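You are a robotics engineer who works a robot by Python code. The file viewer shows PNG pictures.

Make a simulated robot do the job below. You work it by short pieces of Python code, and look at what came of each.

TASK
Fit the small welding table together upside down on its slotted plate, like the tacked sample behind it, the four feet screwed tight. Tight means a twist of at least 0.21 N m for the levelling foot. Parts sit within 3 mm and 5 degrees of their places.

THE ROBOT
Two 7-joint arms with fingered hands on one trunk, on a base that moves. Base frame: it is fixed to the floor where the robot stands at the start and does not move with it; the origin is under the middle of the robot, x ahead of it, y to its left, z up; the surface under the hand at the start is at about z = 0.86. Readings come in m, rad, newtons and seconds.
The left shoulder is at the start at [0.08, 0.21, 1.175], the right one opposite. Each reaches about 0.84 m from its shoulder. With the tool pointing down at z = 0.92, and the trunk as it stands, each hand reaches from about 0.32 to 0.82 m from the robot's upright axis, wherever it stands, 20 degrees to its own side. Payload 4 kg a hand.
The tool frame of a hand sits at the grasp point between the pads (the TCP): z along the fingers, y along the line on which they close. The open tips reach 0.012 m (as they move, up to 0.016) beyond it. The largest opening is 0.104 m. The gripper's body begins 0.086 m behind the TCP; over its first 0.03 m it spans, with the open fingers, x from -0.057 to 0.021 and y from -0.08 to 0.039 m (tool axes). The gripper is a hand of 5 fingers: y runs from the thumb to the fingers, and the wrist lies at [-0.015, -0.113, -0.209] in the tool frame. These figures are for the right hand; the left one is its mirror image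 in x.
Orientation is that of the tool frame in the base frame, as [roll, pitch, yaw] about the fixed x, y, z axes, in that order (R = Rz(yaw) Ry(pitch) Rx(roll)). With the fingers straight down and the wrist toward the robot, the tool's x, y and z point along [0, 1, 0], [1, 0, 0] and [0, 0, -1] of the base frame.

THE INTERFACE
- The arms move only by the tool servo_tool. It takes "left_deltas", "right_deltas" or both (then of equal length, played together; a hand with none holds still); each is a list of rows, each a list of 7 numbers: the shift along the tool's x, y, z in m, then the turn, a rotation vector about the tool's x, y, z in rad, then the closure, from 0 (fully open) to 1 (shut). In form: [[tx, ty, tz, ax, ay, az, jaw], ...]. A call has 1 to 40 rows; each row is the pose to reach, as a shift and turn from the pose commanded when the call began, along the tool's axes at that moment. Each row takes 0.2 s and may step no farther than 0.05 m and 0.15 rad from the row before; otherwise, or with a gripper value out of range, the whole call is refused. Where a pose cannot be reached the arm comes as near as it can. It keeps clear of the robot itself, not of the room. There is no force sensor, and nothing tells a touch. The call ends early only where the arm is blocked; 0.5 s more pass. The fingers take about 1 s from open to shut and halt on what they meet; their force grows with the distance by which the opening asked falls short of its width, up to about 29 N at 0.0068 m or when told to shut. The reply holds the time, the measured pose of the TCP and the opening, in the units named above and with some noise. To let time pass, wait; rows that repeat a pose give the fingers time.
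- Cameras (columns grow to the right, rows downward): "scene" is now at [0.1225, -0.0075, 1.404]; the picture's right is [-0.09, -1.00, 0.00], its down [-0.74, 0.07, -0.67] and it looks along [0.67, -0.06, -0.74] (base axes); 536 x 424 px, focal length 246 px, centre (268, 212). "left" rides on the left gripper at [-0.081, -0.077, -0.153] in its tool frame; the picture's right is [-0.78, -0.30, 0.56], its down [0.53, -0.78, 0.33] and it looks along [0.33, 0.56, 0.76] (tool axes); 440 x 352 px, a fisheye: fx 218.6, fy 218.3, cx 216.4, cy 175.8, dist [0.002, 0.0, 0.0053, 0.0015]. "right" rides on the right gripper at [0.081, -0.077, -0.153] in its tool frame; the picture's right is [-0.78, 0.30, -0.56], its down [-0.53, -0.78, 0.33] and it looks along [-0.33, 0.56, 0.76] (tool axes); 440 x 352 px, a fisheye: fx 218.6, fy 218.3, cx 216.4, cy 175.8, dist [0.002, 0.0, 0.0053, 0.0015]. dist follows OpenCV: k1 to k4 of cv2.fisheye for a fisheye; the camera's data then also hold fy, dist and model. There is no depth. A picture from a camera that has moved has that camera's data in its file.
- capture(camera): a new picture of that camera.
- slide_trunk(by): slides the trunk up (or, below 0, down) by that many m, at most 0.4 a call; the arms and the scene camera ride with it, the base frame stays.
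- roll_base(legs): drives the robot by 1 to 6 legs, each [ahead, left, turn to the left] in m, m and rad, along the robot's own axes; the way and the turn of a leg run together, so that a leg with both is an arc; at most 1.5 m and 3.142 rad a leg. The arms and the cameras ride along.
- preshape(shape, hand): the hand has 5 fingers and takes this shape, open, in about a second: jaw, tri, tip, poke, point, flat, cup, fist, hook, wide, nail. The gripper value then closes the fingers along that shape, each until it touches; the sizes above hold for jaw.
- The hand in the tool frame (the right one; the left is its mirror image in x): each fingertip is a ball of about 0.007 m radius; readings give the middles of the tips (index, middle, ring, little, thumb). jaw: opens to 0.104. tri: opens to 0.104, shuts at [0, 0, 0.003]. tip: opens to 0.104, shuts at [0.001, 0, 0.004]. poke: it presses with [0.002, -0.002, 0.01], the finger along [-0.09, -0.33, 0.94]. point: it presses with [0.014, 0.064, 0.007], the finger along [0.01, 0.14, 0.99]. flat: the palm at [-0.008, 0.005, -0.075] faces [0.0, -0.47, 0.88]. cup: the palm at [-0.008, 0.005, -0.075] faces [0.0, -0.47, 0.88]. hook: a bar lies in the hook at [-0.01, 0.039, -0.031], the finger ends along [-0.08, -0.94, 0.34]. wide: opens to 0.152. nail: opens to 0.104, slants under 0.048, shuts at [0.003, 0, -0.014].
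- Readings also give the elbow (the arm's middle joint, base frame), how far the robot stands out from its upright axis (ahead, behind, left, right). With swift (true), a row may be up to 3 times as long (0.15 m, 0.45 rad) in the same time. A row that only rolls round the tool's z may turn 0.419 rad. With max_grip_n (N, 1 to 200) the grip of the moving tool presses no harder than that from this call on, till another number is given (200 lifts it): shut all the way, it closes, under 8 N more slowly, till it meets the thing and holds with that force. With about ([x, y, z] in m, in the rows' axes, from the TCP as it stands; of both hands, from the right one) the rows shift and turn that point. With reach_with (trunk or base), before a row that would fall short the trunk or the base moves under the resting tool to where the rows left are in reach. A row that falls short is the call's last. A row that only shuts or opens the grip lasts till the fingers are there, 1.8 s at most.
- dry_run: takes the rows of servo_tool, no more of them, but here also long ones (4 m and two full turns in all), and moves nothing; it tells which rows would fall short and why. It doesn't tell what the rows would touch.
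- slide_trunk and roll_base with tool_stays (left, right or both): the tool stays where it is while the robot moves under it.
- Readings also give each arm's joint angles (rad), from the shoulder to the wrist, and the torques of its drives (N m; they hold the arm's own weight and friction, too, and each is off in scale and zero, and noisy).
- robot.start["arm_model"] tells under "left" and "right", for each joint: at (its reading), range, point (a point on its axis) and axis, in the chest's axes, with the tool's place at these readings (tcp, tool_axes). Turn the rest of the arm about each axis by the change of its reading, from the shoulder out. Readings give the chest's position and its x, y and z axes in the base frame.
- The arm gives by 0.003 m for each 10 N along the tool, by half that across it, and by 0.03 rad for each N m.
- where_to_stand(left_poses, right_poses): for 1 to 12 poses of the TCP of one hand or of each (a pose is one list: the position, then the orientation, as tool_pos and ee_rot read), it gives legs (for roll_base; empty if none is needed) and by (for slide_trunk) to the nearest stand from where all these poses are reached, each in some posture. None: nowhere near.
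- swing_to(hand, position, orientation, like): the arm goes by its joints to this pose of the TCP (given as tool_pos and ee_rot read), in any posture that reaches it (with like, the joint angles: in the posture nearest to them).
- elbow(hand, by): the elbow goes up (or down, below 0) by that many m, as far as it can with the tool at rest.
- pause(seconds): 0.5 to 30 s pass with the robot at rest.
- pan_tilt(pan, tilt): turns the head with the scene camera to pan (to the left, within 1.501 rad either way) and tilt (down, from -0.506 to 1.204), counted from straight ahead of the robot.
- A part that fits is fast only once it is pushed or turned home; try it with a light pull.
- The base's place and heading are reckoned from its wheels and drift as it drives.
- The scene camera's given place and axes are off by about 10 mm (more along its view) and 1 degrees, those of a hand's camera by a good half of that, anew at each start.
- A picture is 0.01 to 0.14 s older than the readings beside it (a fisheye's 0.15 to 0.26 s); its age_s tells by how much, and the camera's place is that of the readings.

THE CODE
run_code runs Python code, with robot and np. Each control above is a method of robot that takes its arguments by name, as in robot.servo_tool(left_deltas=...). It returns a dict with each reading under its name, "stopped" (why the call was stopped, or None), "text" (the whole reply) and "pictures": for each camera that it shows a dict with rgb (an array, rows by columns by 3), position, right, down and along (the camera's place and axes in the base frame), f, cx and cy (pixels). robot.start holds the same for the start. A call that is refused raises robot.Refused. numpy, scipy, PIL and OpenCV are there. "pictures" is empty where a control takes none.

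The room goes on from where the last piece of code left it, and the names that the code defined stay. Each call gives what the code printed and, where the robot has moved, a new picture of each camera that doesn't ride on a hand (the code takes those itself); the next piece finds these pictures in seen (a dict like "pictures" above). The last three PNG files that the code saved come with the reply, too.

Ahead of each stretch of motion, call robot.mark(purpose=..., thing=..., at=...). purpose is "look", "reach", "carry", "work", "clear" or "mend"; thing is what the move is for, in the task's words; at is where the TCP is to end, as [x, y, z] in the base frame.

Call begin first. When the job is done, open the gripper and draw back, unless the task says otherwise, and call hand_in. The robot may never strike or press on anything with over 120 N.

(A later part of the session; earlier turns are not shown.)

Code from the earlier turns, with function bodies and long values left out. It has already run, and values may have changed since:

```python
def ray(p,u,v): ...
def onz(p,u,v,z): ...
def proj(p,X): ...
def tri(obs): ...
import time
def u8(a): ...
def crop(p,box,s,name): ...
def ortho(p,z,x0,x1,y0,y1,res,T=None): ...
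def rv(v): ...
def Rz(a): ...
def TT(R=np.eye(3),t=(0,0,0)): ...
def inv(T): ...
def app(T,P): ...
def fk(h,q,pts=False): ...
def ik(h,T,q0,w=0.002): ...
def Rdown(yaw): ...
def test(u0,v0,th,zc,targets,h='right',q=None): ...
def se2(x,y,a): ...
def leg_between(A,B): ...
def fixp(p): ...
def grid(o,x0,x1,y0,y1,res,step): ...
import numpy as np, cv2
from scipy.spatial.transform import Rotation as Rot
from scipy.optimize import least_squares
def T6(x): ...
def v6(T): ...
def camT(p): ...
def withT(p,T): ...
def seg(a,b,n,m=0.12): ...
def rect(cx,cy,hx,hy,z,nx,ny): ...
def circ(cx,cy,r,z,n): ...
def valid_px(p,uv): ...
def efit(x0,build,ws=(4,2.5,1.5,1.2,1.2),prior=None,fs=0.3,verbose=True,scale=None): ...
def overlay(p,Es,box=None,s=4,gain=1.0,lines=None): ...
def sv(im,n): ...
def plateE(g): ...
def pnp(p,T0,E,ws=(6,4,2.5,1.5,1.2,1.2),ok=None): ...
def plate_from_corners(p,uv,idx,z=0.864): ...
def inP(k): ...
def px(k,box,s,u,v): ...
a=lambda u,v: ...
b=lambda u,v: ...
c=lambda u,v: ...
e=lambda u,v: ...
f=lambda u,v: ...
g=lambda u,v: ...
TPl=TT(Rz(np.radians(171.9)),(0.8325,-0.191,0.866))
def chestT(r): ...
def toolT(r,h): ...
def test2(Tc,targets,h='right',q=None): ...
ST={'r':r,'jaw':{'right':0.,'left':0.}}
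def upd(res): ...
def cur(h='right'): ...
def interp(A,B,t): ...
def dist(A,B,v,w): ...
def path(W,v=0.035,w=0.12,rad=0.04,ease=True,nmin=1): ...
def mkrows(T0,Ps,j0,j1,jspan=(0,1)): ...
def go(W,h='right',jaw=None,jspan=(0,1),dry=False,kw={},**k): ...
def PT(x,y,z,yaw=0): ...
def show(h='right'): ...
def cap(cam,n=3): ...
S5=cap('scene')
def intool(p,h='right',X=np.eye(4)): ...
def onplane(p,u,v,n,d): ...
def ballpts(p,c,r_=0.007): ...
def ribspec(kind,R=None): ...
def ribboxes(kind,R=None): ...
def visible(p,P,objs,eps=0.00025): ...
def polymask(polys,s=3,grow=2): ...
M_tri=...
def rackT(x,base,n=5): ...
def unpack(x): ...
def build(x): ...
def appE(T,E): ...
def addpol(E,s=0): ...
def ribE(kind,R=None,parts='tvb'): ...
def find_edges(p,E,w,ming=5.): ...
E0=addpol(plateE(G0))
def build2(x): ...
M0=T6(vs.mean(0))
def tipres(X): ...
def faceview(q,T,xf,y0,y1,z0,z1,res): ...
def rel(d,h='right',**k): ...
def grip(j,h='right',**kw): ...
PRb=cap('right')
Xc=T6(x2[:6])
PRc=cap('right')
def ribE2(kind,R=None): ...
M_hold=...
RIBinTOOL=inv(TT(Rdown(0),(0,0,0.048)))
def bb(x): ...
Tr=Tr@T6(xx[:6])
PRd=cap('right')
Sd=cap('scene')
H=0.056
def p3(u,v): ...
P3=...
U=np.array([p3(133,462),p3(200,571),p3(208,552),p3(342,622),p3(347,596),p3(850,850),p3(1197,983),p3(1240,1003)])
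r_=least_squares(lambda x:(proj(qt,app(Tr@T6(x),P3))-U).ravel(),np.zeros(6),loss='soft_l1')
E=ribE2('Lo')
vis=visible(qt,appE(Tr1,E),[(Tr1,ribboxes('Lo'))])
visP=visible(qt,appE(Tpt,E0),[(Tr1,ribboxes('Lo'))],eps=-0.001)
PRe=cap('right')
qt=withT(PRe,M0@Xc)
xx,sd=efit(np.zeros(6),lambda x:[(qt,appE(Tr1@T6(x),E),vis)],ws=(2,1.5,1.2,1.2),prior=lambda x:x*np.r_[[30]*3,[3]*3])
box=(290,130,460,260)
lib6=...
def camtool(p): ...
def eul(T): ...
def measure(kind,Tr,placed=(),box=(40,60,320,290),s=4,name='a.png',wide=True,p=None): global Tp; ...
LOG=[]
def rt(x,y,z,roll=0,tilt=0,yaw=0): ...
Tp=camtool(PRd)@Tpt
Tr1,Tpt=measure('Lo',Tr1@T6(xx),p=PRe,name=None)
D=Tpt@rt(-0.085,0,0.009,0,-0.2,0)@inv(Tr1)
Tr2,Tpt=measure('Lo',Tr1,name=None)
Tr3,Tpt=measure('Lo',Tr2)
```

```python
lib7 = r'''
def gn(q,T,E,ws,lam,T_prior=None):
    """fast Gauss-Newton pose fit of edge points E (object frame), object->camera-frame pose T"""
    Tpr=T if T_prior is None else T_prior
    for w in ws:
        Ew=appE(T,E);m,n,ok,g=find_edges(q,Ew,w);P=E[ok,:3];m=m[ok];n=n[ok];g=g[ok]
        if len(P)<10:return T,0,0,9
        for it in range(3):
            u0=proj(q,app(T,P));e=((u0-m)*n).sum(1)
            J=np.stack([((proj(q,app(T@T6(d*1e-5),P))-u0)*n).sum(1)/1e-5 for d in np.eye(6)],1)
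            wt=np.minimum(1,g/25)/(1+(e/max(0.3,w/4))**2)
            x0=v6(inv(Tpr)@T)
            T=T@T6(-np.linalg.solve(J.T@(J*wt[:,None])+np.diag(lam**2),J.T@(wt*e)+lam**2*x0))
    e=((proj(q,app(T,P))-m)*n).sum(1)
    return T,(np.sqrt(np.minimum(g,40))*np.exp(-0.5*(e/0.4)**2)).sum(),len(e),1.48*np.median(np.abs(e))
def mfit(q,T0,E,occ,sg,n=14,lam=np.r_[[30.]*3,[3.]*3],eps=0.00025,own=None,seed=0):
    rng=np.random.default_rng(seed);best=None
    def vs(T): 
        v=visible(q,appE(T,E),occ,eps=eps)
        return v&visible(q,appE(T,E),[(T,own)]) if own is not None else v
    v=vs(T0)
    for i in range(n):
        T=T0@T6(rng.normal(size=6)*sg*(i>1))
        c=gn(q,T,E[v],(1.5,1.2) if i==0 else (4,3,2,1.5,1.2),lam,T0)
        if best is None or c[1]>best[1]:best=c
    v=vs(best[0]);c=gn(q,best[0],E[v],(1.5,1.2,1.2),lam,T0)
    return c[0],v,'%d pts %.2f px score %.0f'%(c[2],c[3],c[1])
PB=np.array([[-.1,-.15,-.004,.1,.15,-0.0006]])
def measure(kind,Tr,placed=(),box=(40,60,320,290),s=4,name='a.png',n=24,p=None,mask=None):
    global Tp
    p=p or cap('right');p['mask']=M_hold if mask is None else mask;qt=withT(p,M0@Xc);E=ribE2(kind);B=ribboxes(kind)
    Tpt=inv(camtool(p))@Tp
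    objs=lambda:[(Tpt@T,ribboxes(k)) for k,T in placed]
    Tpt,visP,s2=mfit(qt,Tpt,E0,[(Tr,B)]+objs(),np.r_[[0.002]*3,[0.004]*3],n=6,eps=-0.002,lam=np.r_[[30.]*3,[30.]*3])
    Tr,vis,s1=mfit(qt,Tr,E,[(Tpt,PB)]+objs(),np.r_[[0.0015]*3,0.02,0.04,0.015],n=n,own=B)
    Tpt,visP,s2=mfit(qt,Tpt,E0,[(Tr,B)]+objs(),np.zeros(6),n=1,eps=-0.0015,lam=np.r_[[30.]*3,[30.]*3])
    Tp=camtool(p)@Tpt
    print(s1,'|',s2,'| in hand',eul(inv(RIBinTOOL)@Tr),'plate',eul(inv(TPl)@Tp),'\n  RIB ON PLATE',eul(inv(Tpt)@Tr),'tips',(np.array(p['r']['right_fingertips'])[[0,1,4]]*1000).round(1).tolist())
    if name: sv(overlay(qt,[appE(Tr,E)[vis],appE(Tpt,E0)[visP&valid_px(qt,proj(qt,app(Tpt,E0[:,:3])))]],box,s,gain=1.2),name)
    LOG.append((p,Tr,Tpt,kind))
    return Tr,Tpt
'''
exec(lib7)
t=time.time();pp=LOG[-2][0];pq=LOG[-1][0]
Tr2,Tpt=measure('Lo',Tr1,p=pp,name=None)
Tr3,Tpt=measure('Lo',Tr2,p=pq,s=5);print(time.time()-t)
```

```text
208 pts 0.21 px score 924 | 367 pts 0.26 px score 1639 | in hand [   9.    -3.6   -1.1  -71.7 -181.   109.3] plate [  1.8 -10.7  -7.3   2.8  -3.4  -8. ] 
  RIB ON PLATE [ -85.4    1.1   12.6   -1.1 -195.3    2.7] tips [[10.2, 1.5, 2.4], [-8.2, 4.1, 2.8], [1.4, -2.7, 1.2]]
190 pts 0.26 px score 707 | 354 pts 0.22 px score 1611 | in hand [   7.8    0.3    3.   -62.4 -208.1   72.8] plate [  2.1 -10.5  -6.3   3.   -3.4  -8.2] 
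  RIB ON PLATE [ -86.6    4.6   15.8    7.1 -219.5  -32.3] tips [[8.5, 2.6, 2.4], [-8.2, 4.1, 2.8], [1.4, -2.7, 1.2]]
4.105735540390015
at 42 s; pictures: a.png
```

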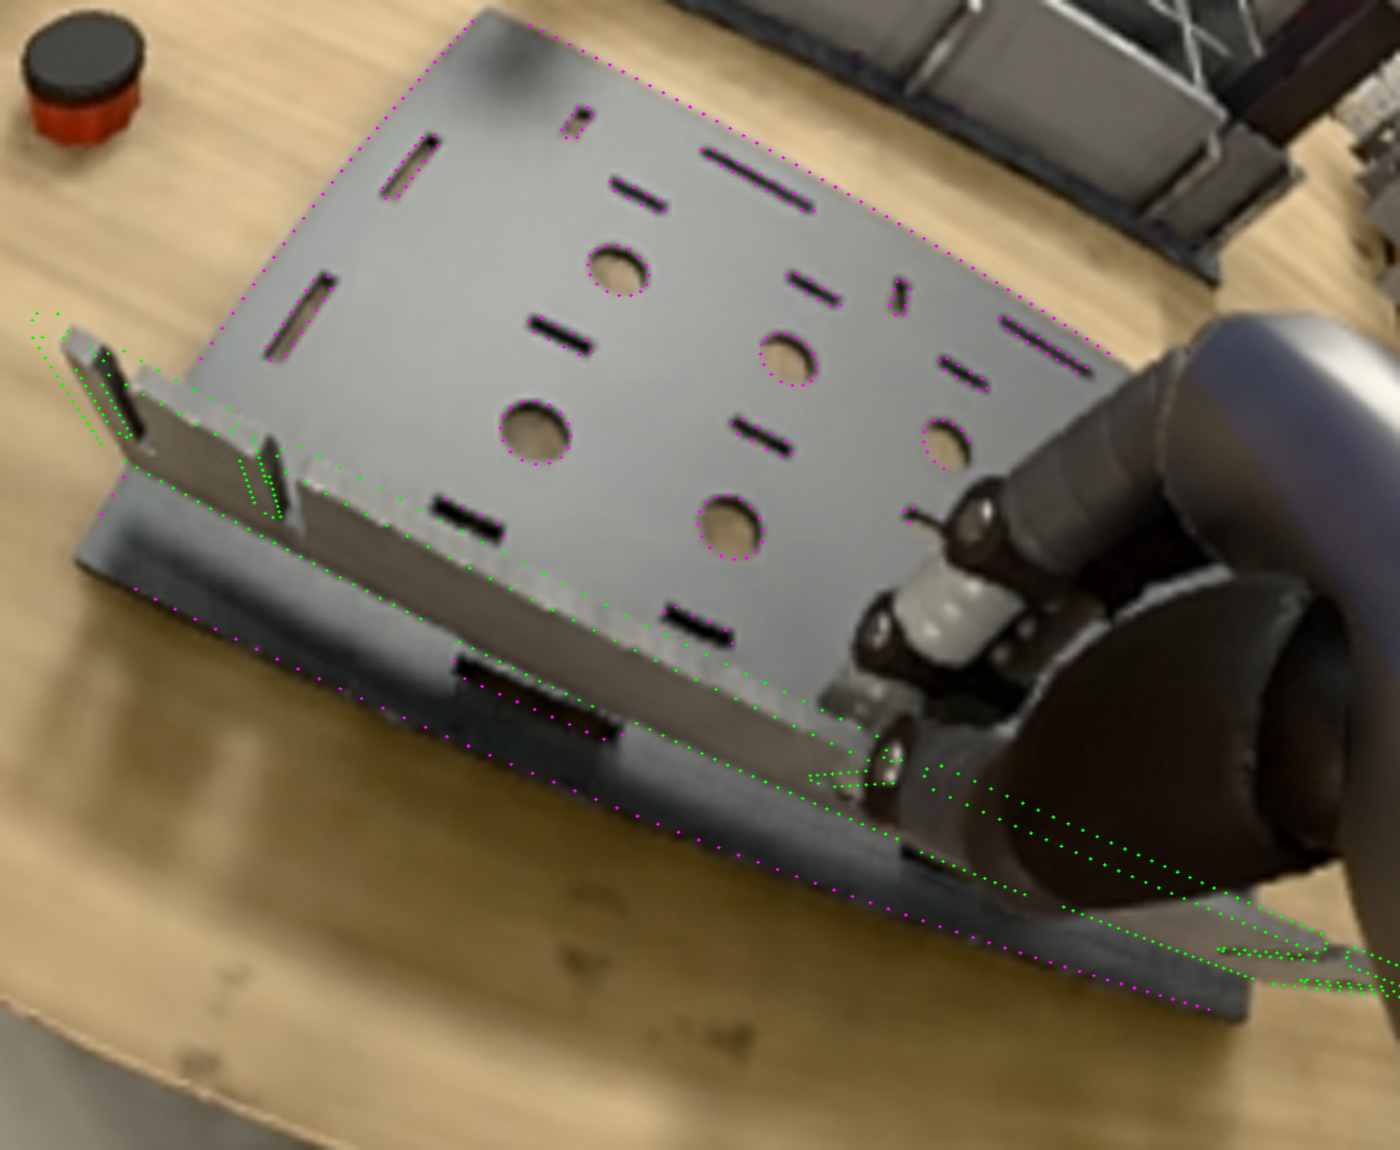

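```python
lib8 = r'''
def mfit(q,T0,E,occ,sg,n=14,lam=np.r_[[30.]*3,[3.]*3],eps=0.00025,own=None,seed=0):
    rng=np.random.default_rng(seed);best=None
    def vs(T): 
        v=visible(q,appE(T,E),occ,eps=eps)
        return v&visible(q,appE(T,E),[(T,own)]) if own is not None else v
    v=vs(T0)
    for i in range(n):
        B=T0 if (best is None or i%2==0) else best[0]
        T=B@T6(rng.normal(size=6)*sg*(i>1)*rng.choice([0.5,1,2]))
        if own is not None and i>1:   # slide in the plane of sight through the rib's length
            c=app(inv(T),q['position']);d=np.array([c[0],0,c[2]]);d/=np.linalg.norm(d);nn=np.cross(d,[0,1,0])
            T=T@T6(np.r_[d*rng.normal()*0.004+np.array([0,1,0])*rng.normal()*0.003,nn*rng.normal()*0.04])
        c=gn(q,T,E[v],(1.5,1.2) if i==0 else (4,3,2,1.5,1.2),lam,T0)
        if best is None or c[1]>best[1]:best=c
    v=vs(best[0]);c=gn(q,best[0],E[v],(1.5,1.2,1.2),lam,T0)
    return c[0],v,'%d pts %.2f px score %.0f'%(c[2],c[3],c[1])
'''
exec(lib8)
Tr3,Tpt=measure('Lo',Tr2,p=pq,s=5,n=100,box=(40,110,320,290))
```

```text
226 pts 0.18 px score 975 | 354 pts 0.22 px score 1610 | in hand [   9.8   -3.8   -1.1  -68.4 -202.5   70.2] plate [  2.1 -10.5  -6.4   3.1  -3.6  -8. ] 
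  RIB ON PLATE [ -85.     0.7   11.5    1.1 -213.6  -35.1] tips [[8.5, 2.6, 2.4], [-8.2, 4.1, 2.8], [1.4, -2.7, 1.2]]
at 42 s; pictures: a.png
```

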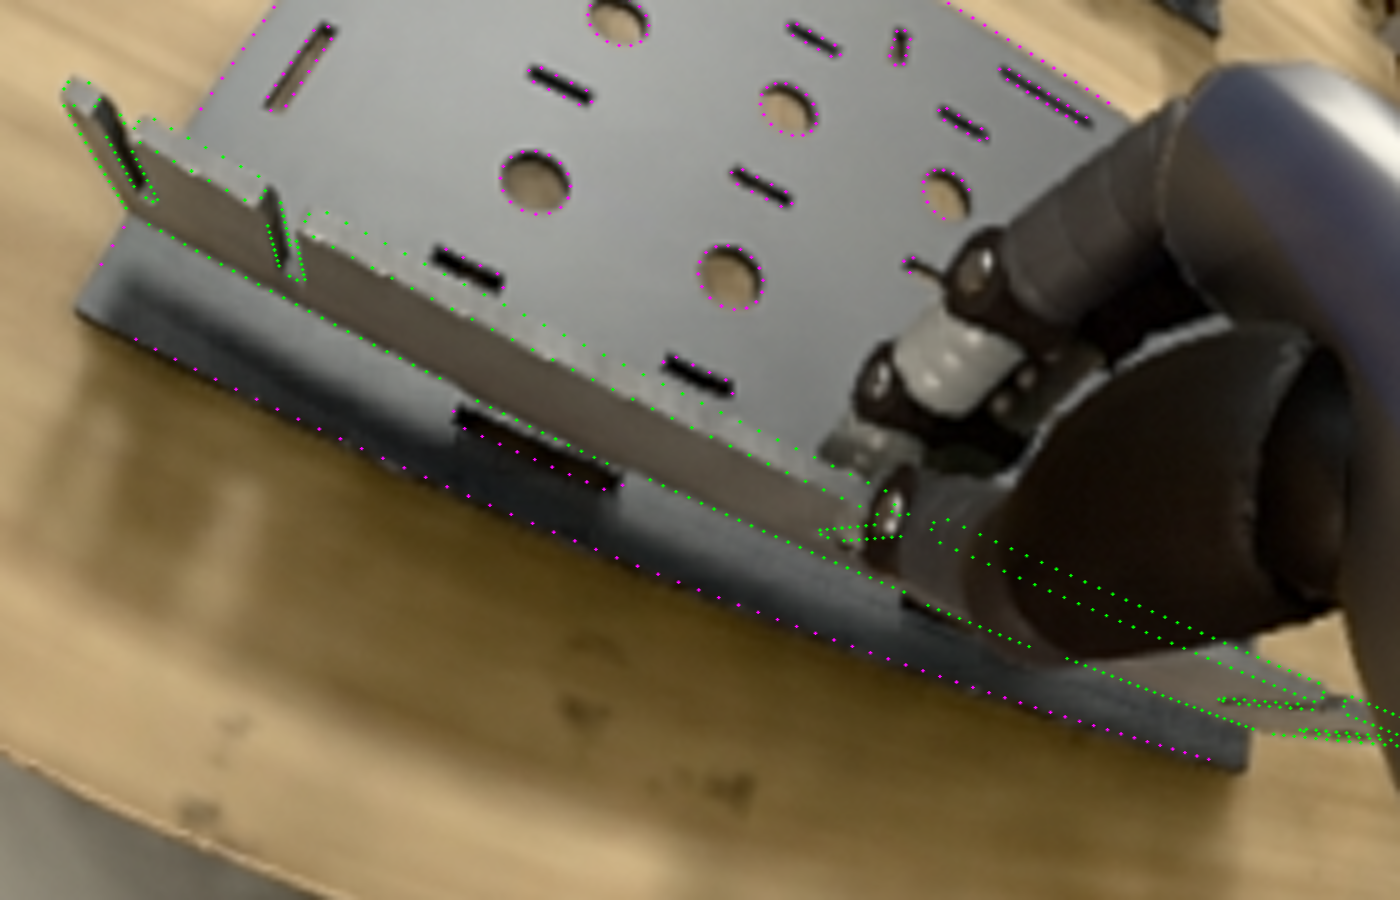

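```python
def moverib(Tr,Tpt,goal,**k):
    D=Tpt@goal@inv(Tr);A=cur();go(A@D,**k);print('  asked',eul(D),'got',eul(inv(A)@cur()))
moverib(Tr3,Tpt,rt(-0.0858,0,0.006,0,-0.213,0),v=0.005,w=0.03);show()
Tr4,Tpt=measure('Lo',Tr3,s=5,n=60,box=(40,110,320,290))
```

```text
asked [ -1.4  -0.7   5.4   3.   -0.9 -35. ] got [ -1.1   0.1   6.4   2.7  -2.7 -23. ]
right P: [-92.5  -9.7  48.9] rpy [ 4.01 -0.55 -5.19] open 0.1 q [-0.14  0.65 -1.07  1.53 -0.1  -1.89  1.68] tau [ 0.4 11.3  1.   6.2 -1.7 -0.1  0.1] elbow [-0.14 -0.31  0.16] t 42.8
223 pts 0.21 px score 913 | 349 pts 0.26 px score 1603 | in hand [  10.1   -3.7   -1.6  -65.7 -200.8   63.8] plate [  0.9 -10.4  -5.5   2.4  -1.   -9.4] 
  RIB ON PLATE [ -84.7   -0.6    4.7    1.9 -212.5  -17. ] tips [[8.5, 2.6, 2.4], [-8.6, 4.2, 3.4], [1.4, -2.7, 1.2]]
at 43 s; pictures: scene, a.png
```

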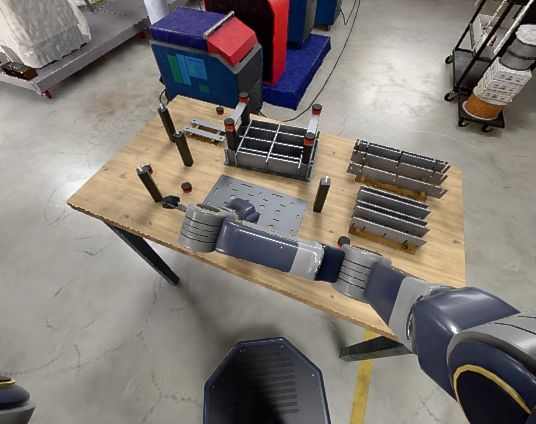

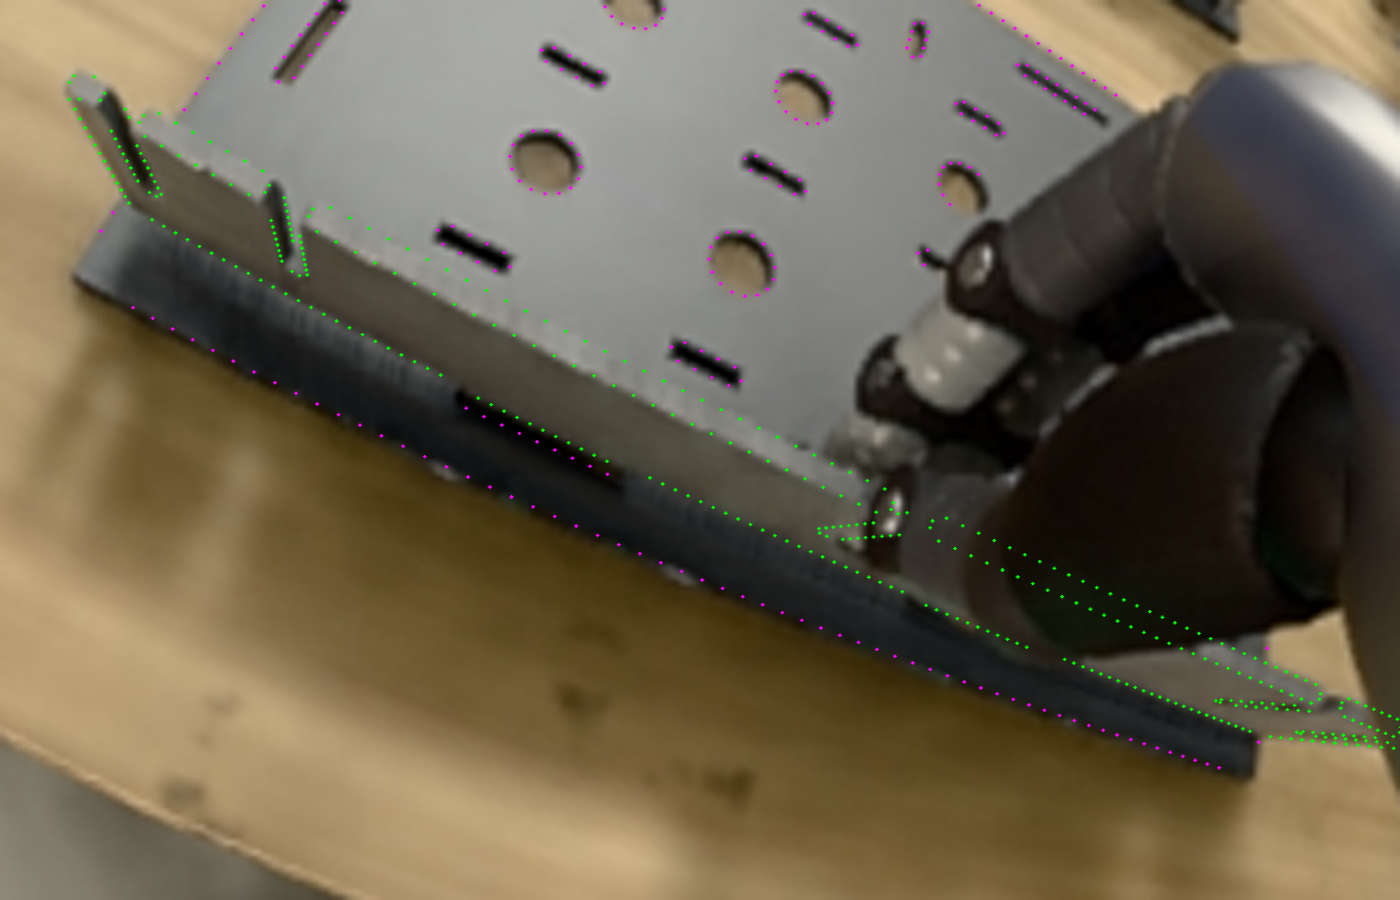

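```python
moverib(Tr4,Tpt,rt(-0.0868,0,0.002,0.002,-0.2125,0.006),v=0.0015,w=0.01,ease=False);show()
Tr5,Tpt=measure('Lo',Tr4,s=5,n=60,box=(40,110,320,290))
```

```text
asked [  0.   -2.2   2.7   1.6   0.3 -23. ] got [ -0.7  -2.5   2.    2.    2.3 -28.9]
right P: [-94.9 -10.1  46.8] rpy [ 4.13 -0.55 -3.52] open 0.1 q [-0.13  0.64 -1.08  1.54 -0.11 -1.88  1.66] tau [ 0.4 11.2  0.9  6.1 -1.6  0.2  0.2] elbow [-0.14 -0.31  0.16] t 43.7
214 pts 0.21 px score 900 | 340 pts 0.24 px score 1569 | in hand [  11.4   -3.6   -0.9  -70.8 -229.5   52.9] plate [  3.  -11.   -5.7   0.7  -2.4  -8.2] 
  RIB ON PLATE [ -86.4    0.2    3.4   -1.7 -241.    -0.8] tips [[7.8, 3.7, 2.5], [-8.0, 4.1, 3.3], [1.4, -2.7, 1.2]]
at 44 s; pictures: scene, a.png
```

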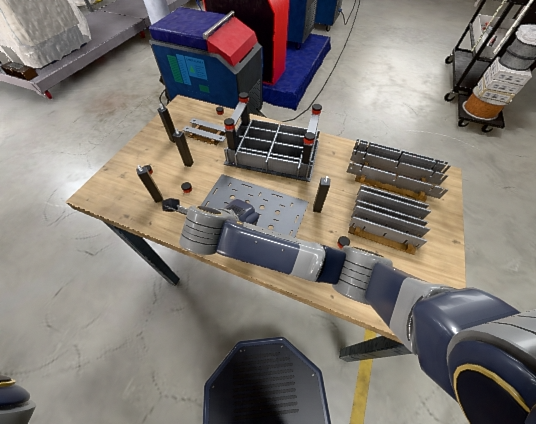

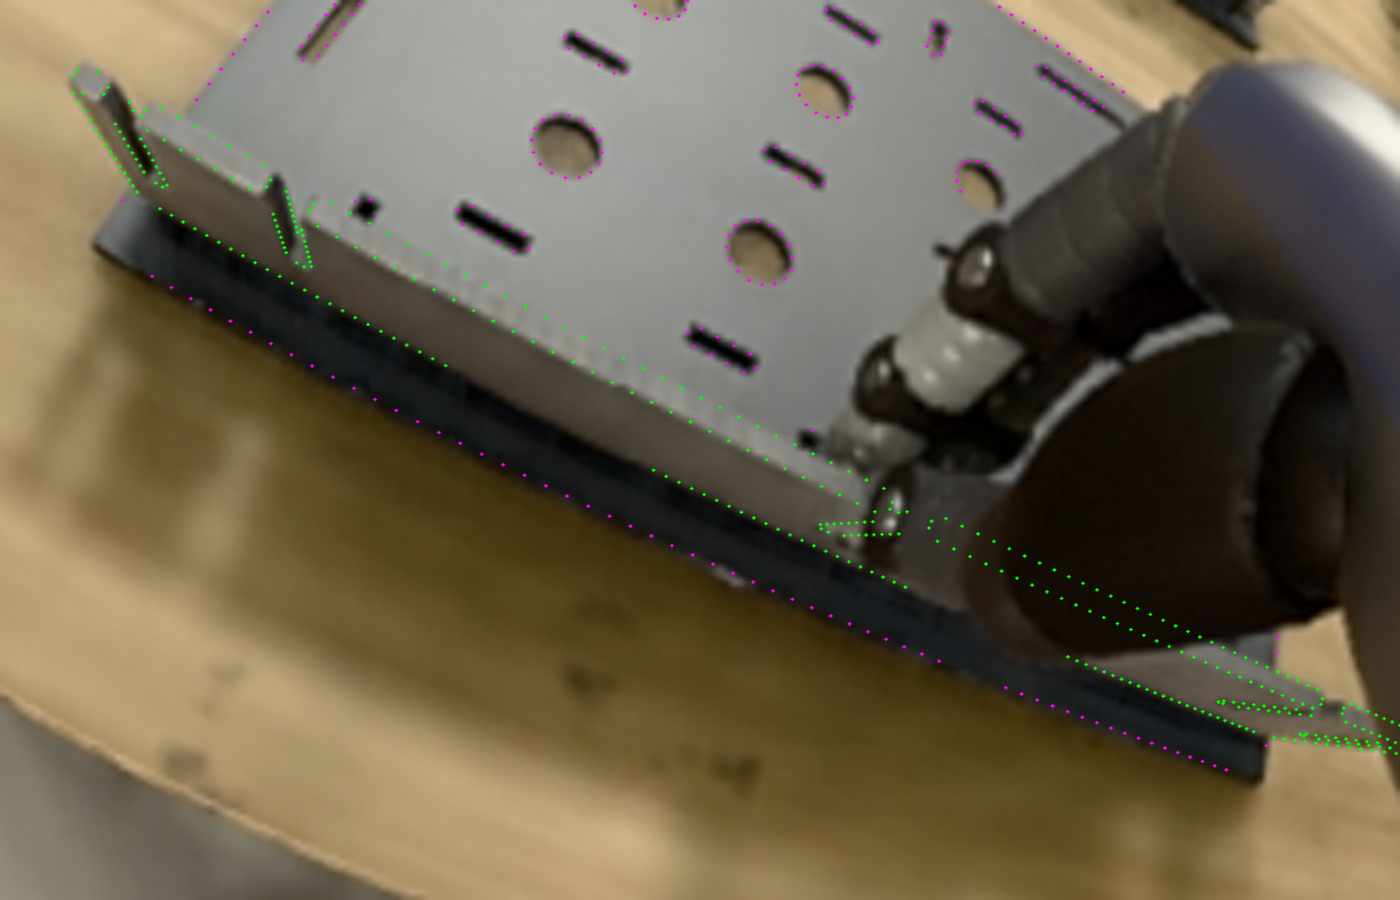

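```python
def shiftP(d,h='right',T=None):
    T=cur(h) if T is None else T;return TT(t=TPl[:3,:3]@np.array(d,float))@T
robot.mark(purpose='work',thing='first tall long rib',at=list(shiftP((0.011,0,-0.004))[:3,3]))
A=cur();go([shiftP((0.001,0,-0.002)),shiftP((0.0115,0,-0.0045))],v=0.003,rad=0.001);print(eul(inv(A)@cur()));show()
Tr6,Tpt=measure('Lo',inv(camtool(cap('right',1)))@Tp@rt(-0.085,0,0.001,0,-0.03,0),s=5,n=60,box=(40,110,320,290))
```

```text
off target (tool axes) [ 0.0008 -0.0031 -0.0017  0.0029  0.005   0.002 ]
[1.2 8.4 3.  2.9 5.  2. ]
right P: [-86.5  -9.2  44. ] rpy [ 4.41 -0.38 -3.63] open 0.1 q [-0.11  0.64 -1.08  1.52 -0.1  -1.84  1.65] tau [ 1.6 10.4  0.8  3.6 -1.6  0.1  0. ] elbow [-0.14 -0.32  0.16] t 45.1
263 pts 0.19 px score 1174 | 349 pts 0.27 px score 1549 | in hand [   3.9   -4.9   -2.1  -69.6 -116.3   53.7] plate [  2.6 -10.   -5.8   4.   -1.  -11.4] 
  RIB ON PLATE [ -84.7   -0.    -0.5    2.7 -125.2    0.7] tips [[6.5, 0.6, 1.9], [-8.3, 2.1, 3.0], [-0.3, -3.9, 3.3]]
at 45 s; pictures: scene, a.png
```

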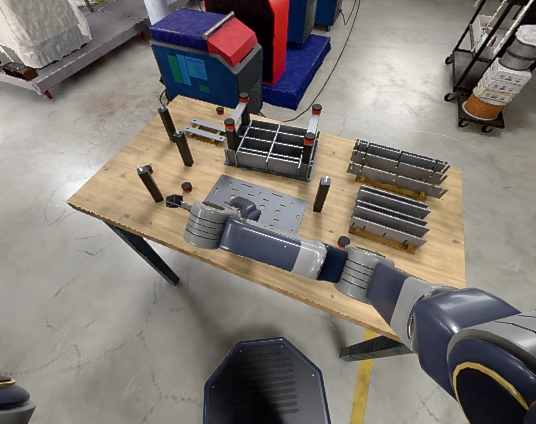

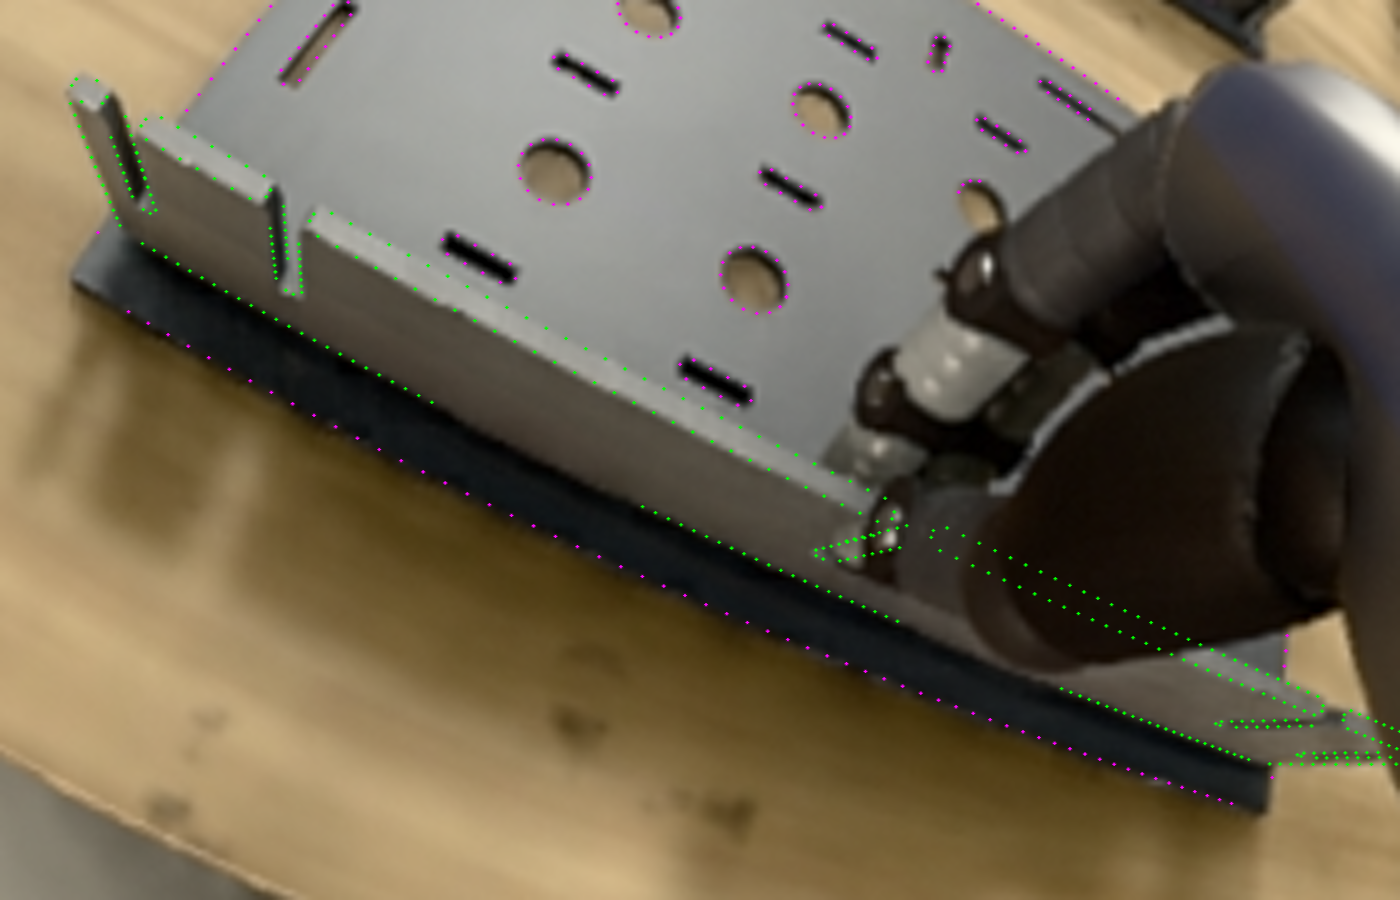

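```python
def jac(h,r):
    q=np.array(r[h+'_joint angles']);Tc=chestT(r);F=fk(h,q);J=[]
    for i in range(7):
        F2=fk(h,q+np.eye(7)[i]*1e-5);Rp=TPl[:3,:3].T@Tc[:3,:3]
        J.append(np.r_[Rp@(F2[:3,3]-F[:3,3]),Rp@Rot.from_matrix(F2[:3,:3]@F[:3,:3].T).as_rotvec()]/1e-5)
    return np.array(J)
def force(r1,r0,h='right'):
    d=np.array(r1[h+'_joint torques'])-np.array(r0[h+'_joint torques']);w=1/np.array([.4,.5,.4,.3,.12,.12,.06])
    return np.linalg.lstsq(jac(h,r1)[:,:3]*w[:,None],d*w,rcond=None)[0].round(1)
print('force exerted',force(ST['r'],LOG[-2][0]['r']))
grip(0.93);upd(robot.pause(seconds=0.5));show();print('force exerted',force(ST['r'],LOG[-2][0]['r']))
Tr7,Tpt=measure('Lo',inv(camtool(cap('right',1)))@Tp@rt(-0.085,0,0.0,0,-0.03,0),s=5,n=60,box=(40,110,320,290),mask=M_tri)
```

```text
force exerted [ 3.7  0.2 -6.6]
right P: [-83.   -9.9  44.3] rpy [ 4.18 -0.66 -3.65] open 6.7 q [-0.11  0.64 -1.08  1.52 -0.11 -1.84  1.65] tau [ 1.3  8.7 -0.1  4.6 -0.6 -0.  -0. ] elbow [-0.14 -0.32  0.16] t 46.9
force exerted [-0.3 -0.7 -6.6]
232 pts 0.23 px score 921 | 342 pts 0.26 px score 1543 | in hand [   1.2   -4.8   -0.9  -70.1 -226.2   53.5] plate [  2.1 -11.2  -7.    2.2   0.6  -9.9] 
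  RIB ON PLATE [ -85.4   -0.3    0.6    0.3 -239.4   -0.5] tips [[9.0, 11.3, 3.9], [-8.8, 9.8, 3.6], [0.2, -11.9, 3.4]]
at 47 s; pictures: scene, a.png
```

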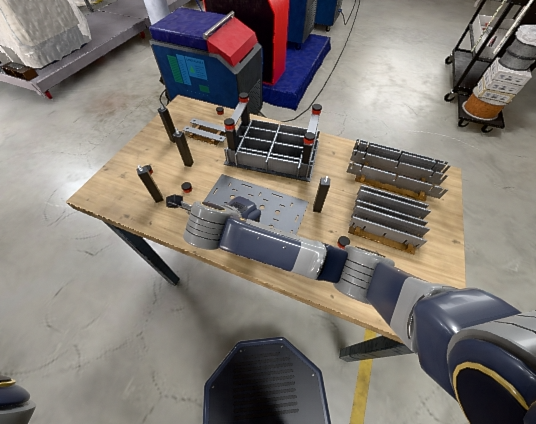

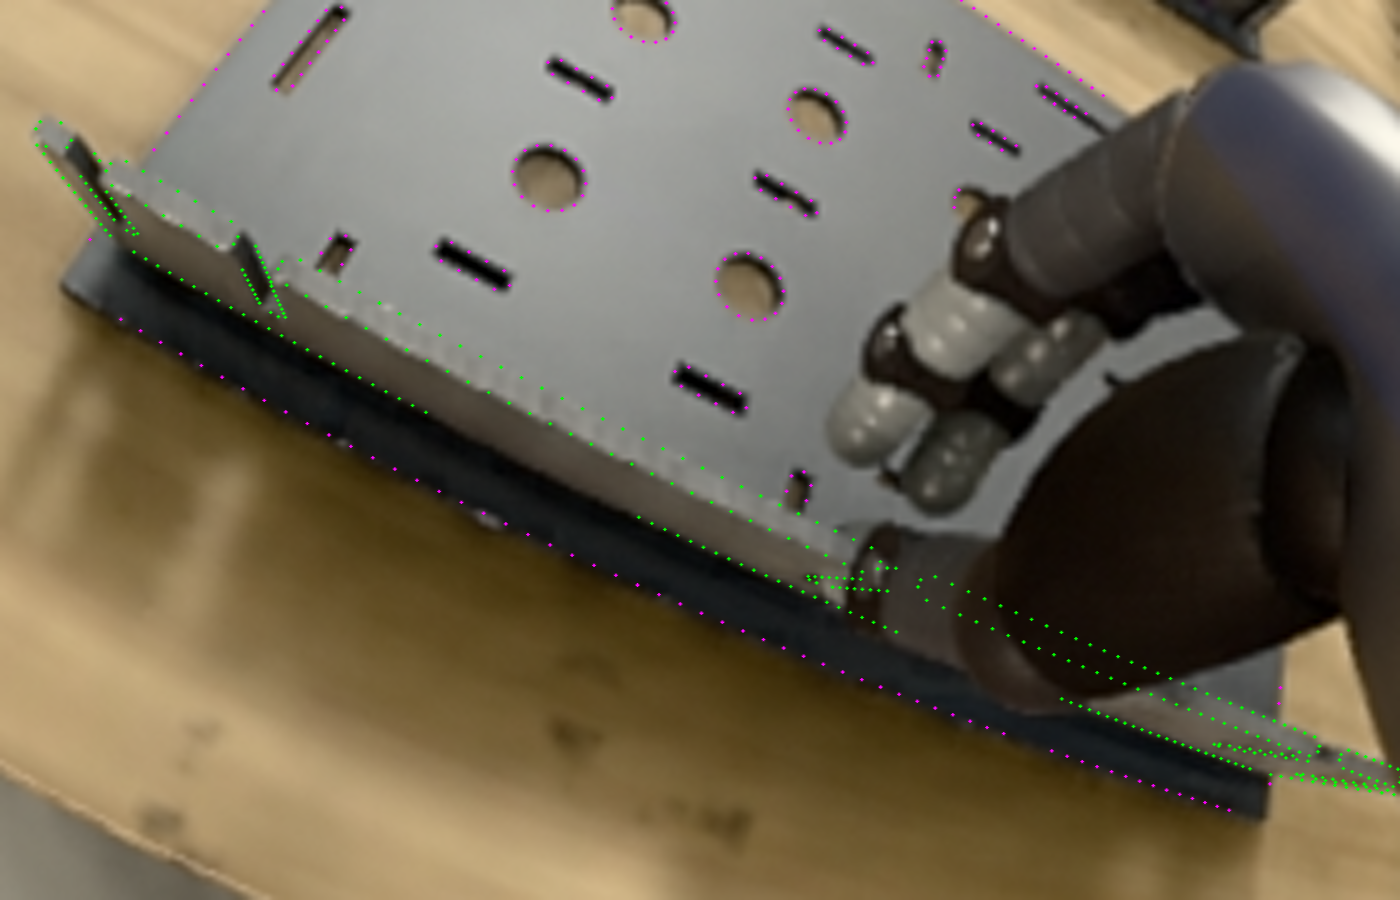

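```python
r0=ST['r'];A=cur();go([shiftP((0.0095,0,0.0005))],v=0.003);print(eul(inv(A)@cur()));show();print('force',force(ST['r'],r0))
Tr8,Tpt=measure('Lo',inv(camtool(cap('right',1)))@Tp@rt(-0.085,0,0.0,0,-0.03,0),s=5,n=60,box=(40,110,320,290),mask=M_tri)
sv(np.hstack([overlay(LOG[i][0],[],(185,170,255,250),10,gain=1.8) for i in(-2,-1)]),'b.png')
```

```text
[-0.   7.6 -0.4  6.9 -1.   2. ]
right P: [-75.5 -10.4  44.8] rpy [ 4.13 -0.26 -3.73] open 6.4 q [-0.1   0.65 -1.07  1.51 -0.1  -1.83  1.62] tau [ 1.6  8.5  0.2  3.2 -1.1 -0.1 -0. ] elbow [-0.14 -0.32  0.16] t 48.4
force [ 3.3  0.3 -2.7]
268 pts 0.22 px score 1162 | 341 pts 0.29 px score 1453 | in hand [ -7.   -4.9  -2.3 -70.3 -92.9  53.3] plate [  1.  -10.   -5.7   2.7   0.8 -10.2] 
  RIB ON PLATE [ -84.5   -0.3   -0.5   -0.3 -102.9    0.5] tips [[9.0, 11.3, 3.9], [-8.8, 9.8, 3.6], [0.0, -14.6, 3.9]]
at 49 s; pictures: scene, a.png, b.png
```

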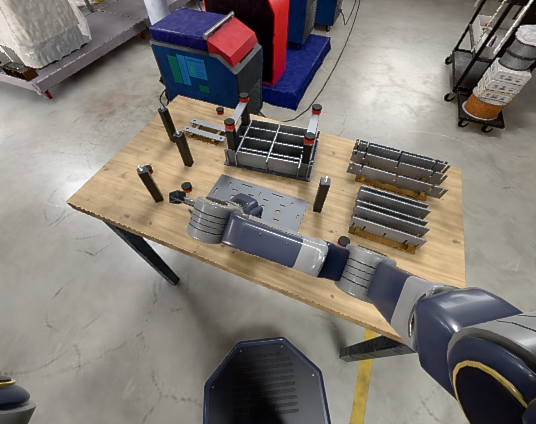

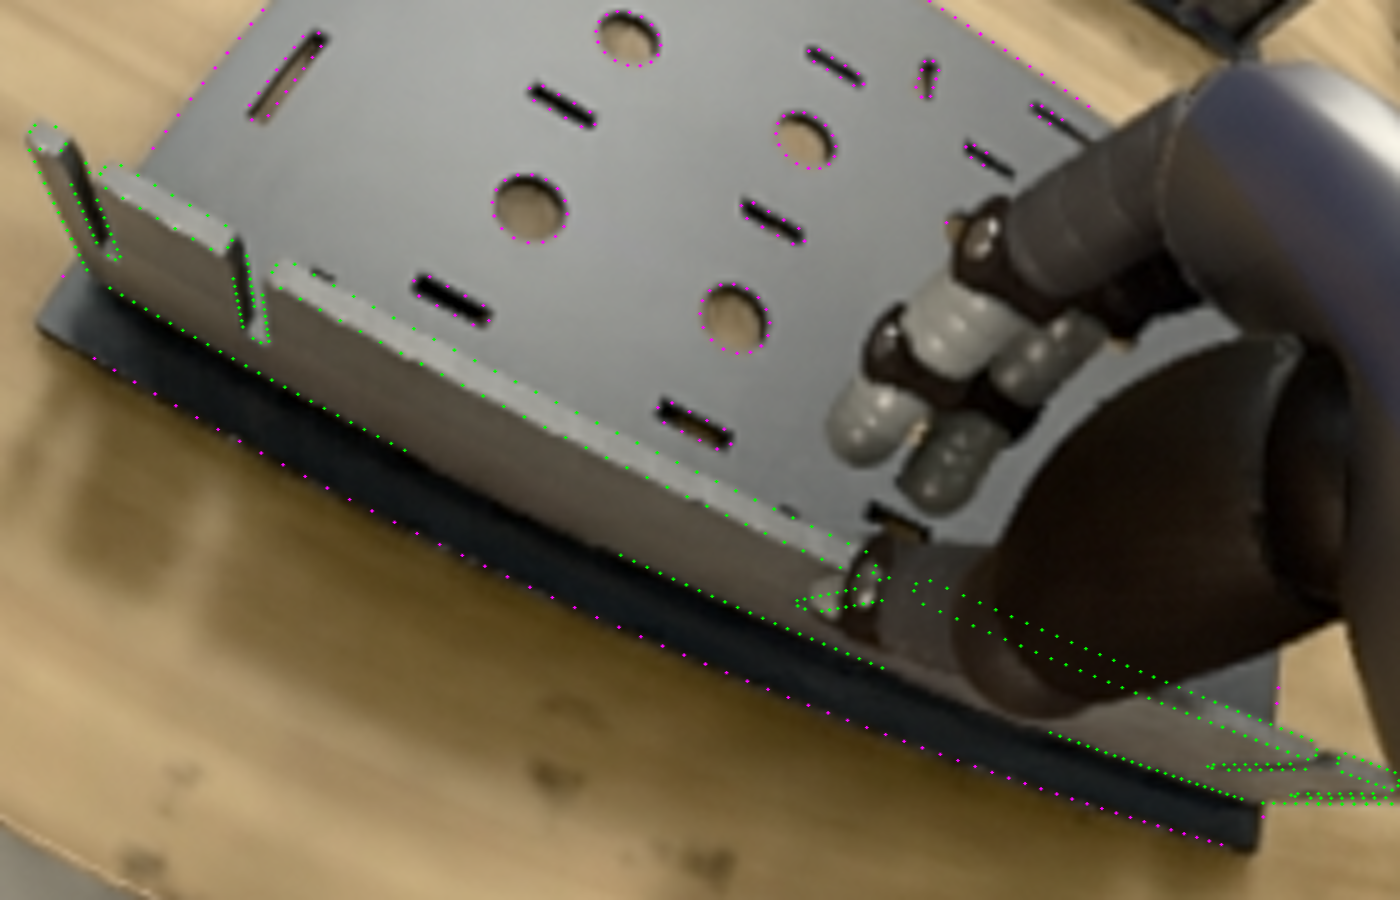

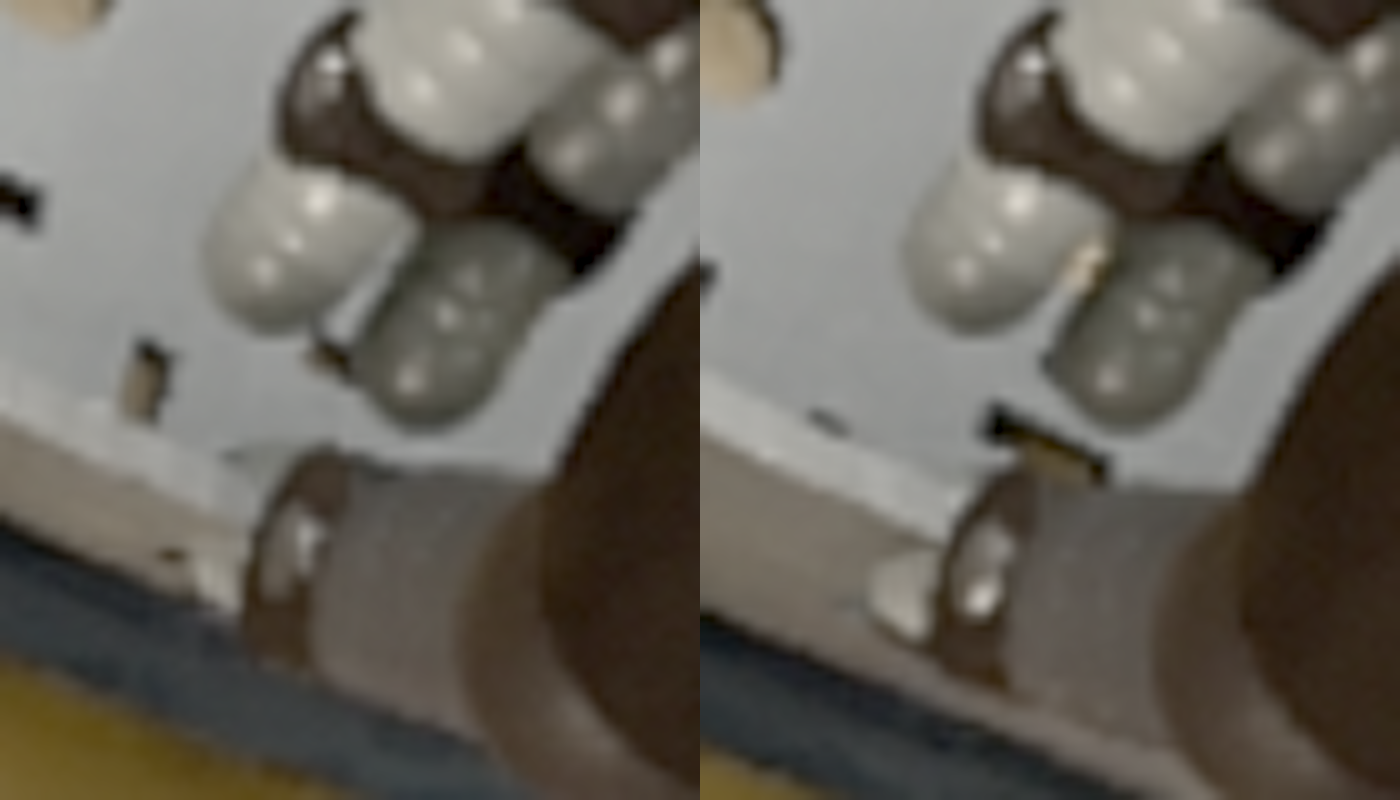

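```python
robot.mark(purpose='mend',thing='first tall long rib (thumb caught in its slot)',at=list(shiftP((0,0,-0.004))[:3,3]))
def step(d,jaw,tilt,name='a.png',v=0.002):
    global Tr8,Tpt
    A=cur();go([shiftP(d)],v=v,jaw=jaw,nmin=3);print(eul(inv(A)@cur()));show();print('force',force(ST['r'],r0))
    p=cap('right');Tr8,Tpt=measure('Lo',inv(camtool(p))@Tp@rt(-0.085,0,0.0,0,tilt,0),s=5,n=60,box=(40,110,320,290),mask=M_tri,p=p,name=None)
    sv(overlay(p,[],(30,110,310,290),4,gain=1.6),name)
step((0,0,-0.003),0.76,-0.22)
```

```text
[ 0.3  1.9  1.4  0.1  0.  -1. ]
right P: [-73.6 -10.2  43.4] rpy [ 4.13 -0.26 -3.68] open 26.9 q [-0.1   0.65 -1.07  1.5  -0.1  -1.82  1.63] tau [ 1.   8.6  0.2  3.2 -0.8 -0.  -0.1] elbow [-0.14 -0.32  0.16] t 50.1
force [ 2.   0.4 -3. ]
250 pts 0.26 px score 985 | 356 pts 0.31 px score 1505 | in hand [  -8.1   -5.     0.9  -65.3 -211.9   55. ] plate [  2.8 -10.1  -4.8   3.2  -1.8  -9.2] 
  RIB ON PLATE [ -85.2   -0.4    0.5    2.7 -220.3   -0.1] tips [[9.2, 19.2, 4.3], [-7.7, 18.8, 3.8], [-0.4, -20.0, 2.0]]
at 50 s; pictures: scene, a.png
```

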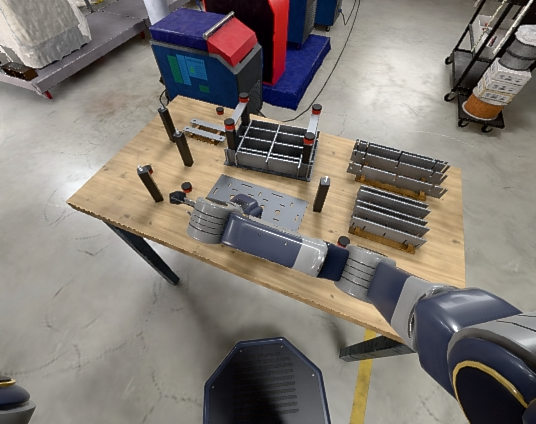

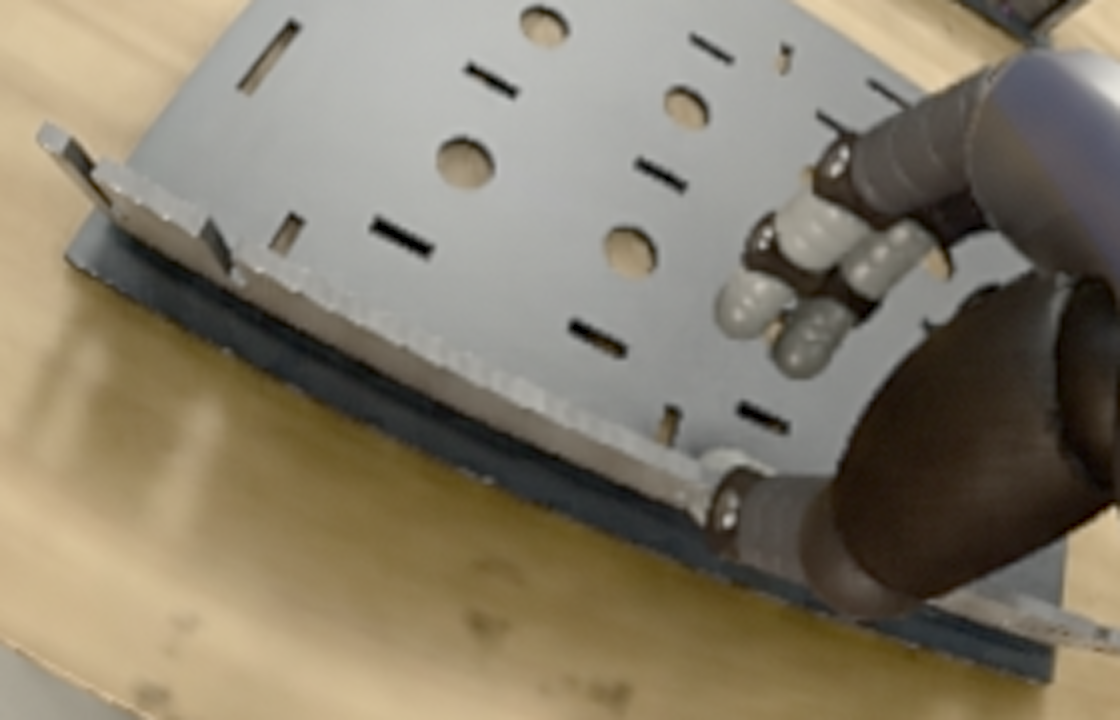

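```python
step((0,0,-0.0025),0.64,-0.28)
```

```text
[ 0.4 -1.3  1.8 -4.  -1.  -0. ]
right P: [-74.9  -9.5  41.6] rpy [ 4.07 -0.49 -3.69] open 39.2 q [-0.1   0.64 -1.07  1.5  -0.11 -1.82  1.63] tau [ 0.5  7.1 -0.3  3.3 -0.4  0.1  0.1] elbow [-0.14 -0.32  0.16] t 51.1
force [ 0.9  1.4 -4.4]
208 pts 0.23 px score 846 | 360 pts 0.34 px score 1515 | in hand [  -8.8   -4.1  -12.8  119.  -280.2  108.8] plate [  2.6 -11.3  -3.7   2.1  -0.6 -10.4] 
  RIB ON PLATE [ -85.2    1.2  -14.8  187.8 -296.1   56.8] tips [[8.9, 26.2, 3.4], [-8.6, 26.0, 3.9], [0.5, -27.8, 3.4]]
at 51 s; pictures: scene, a.png
```

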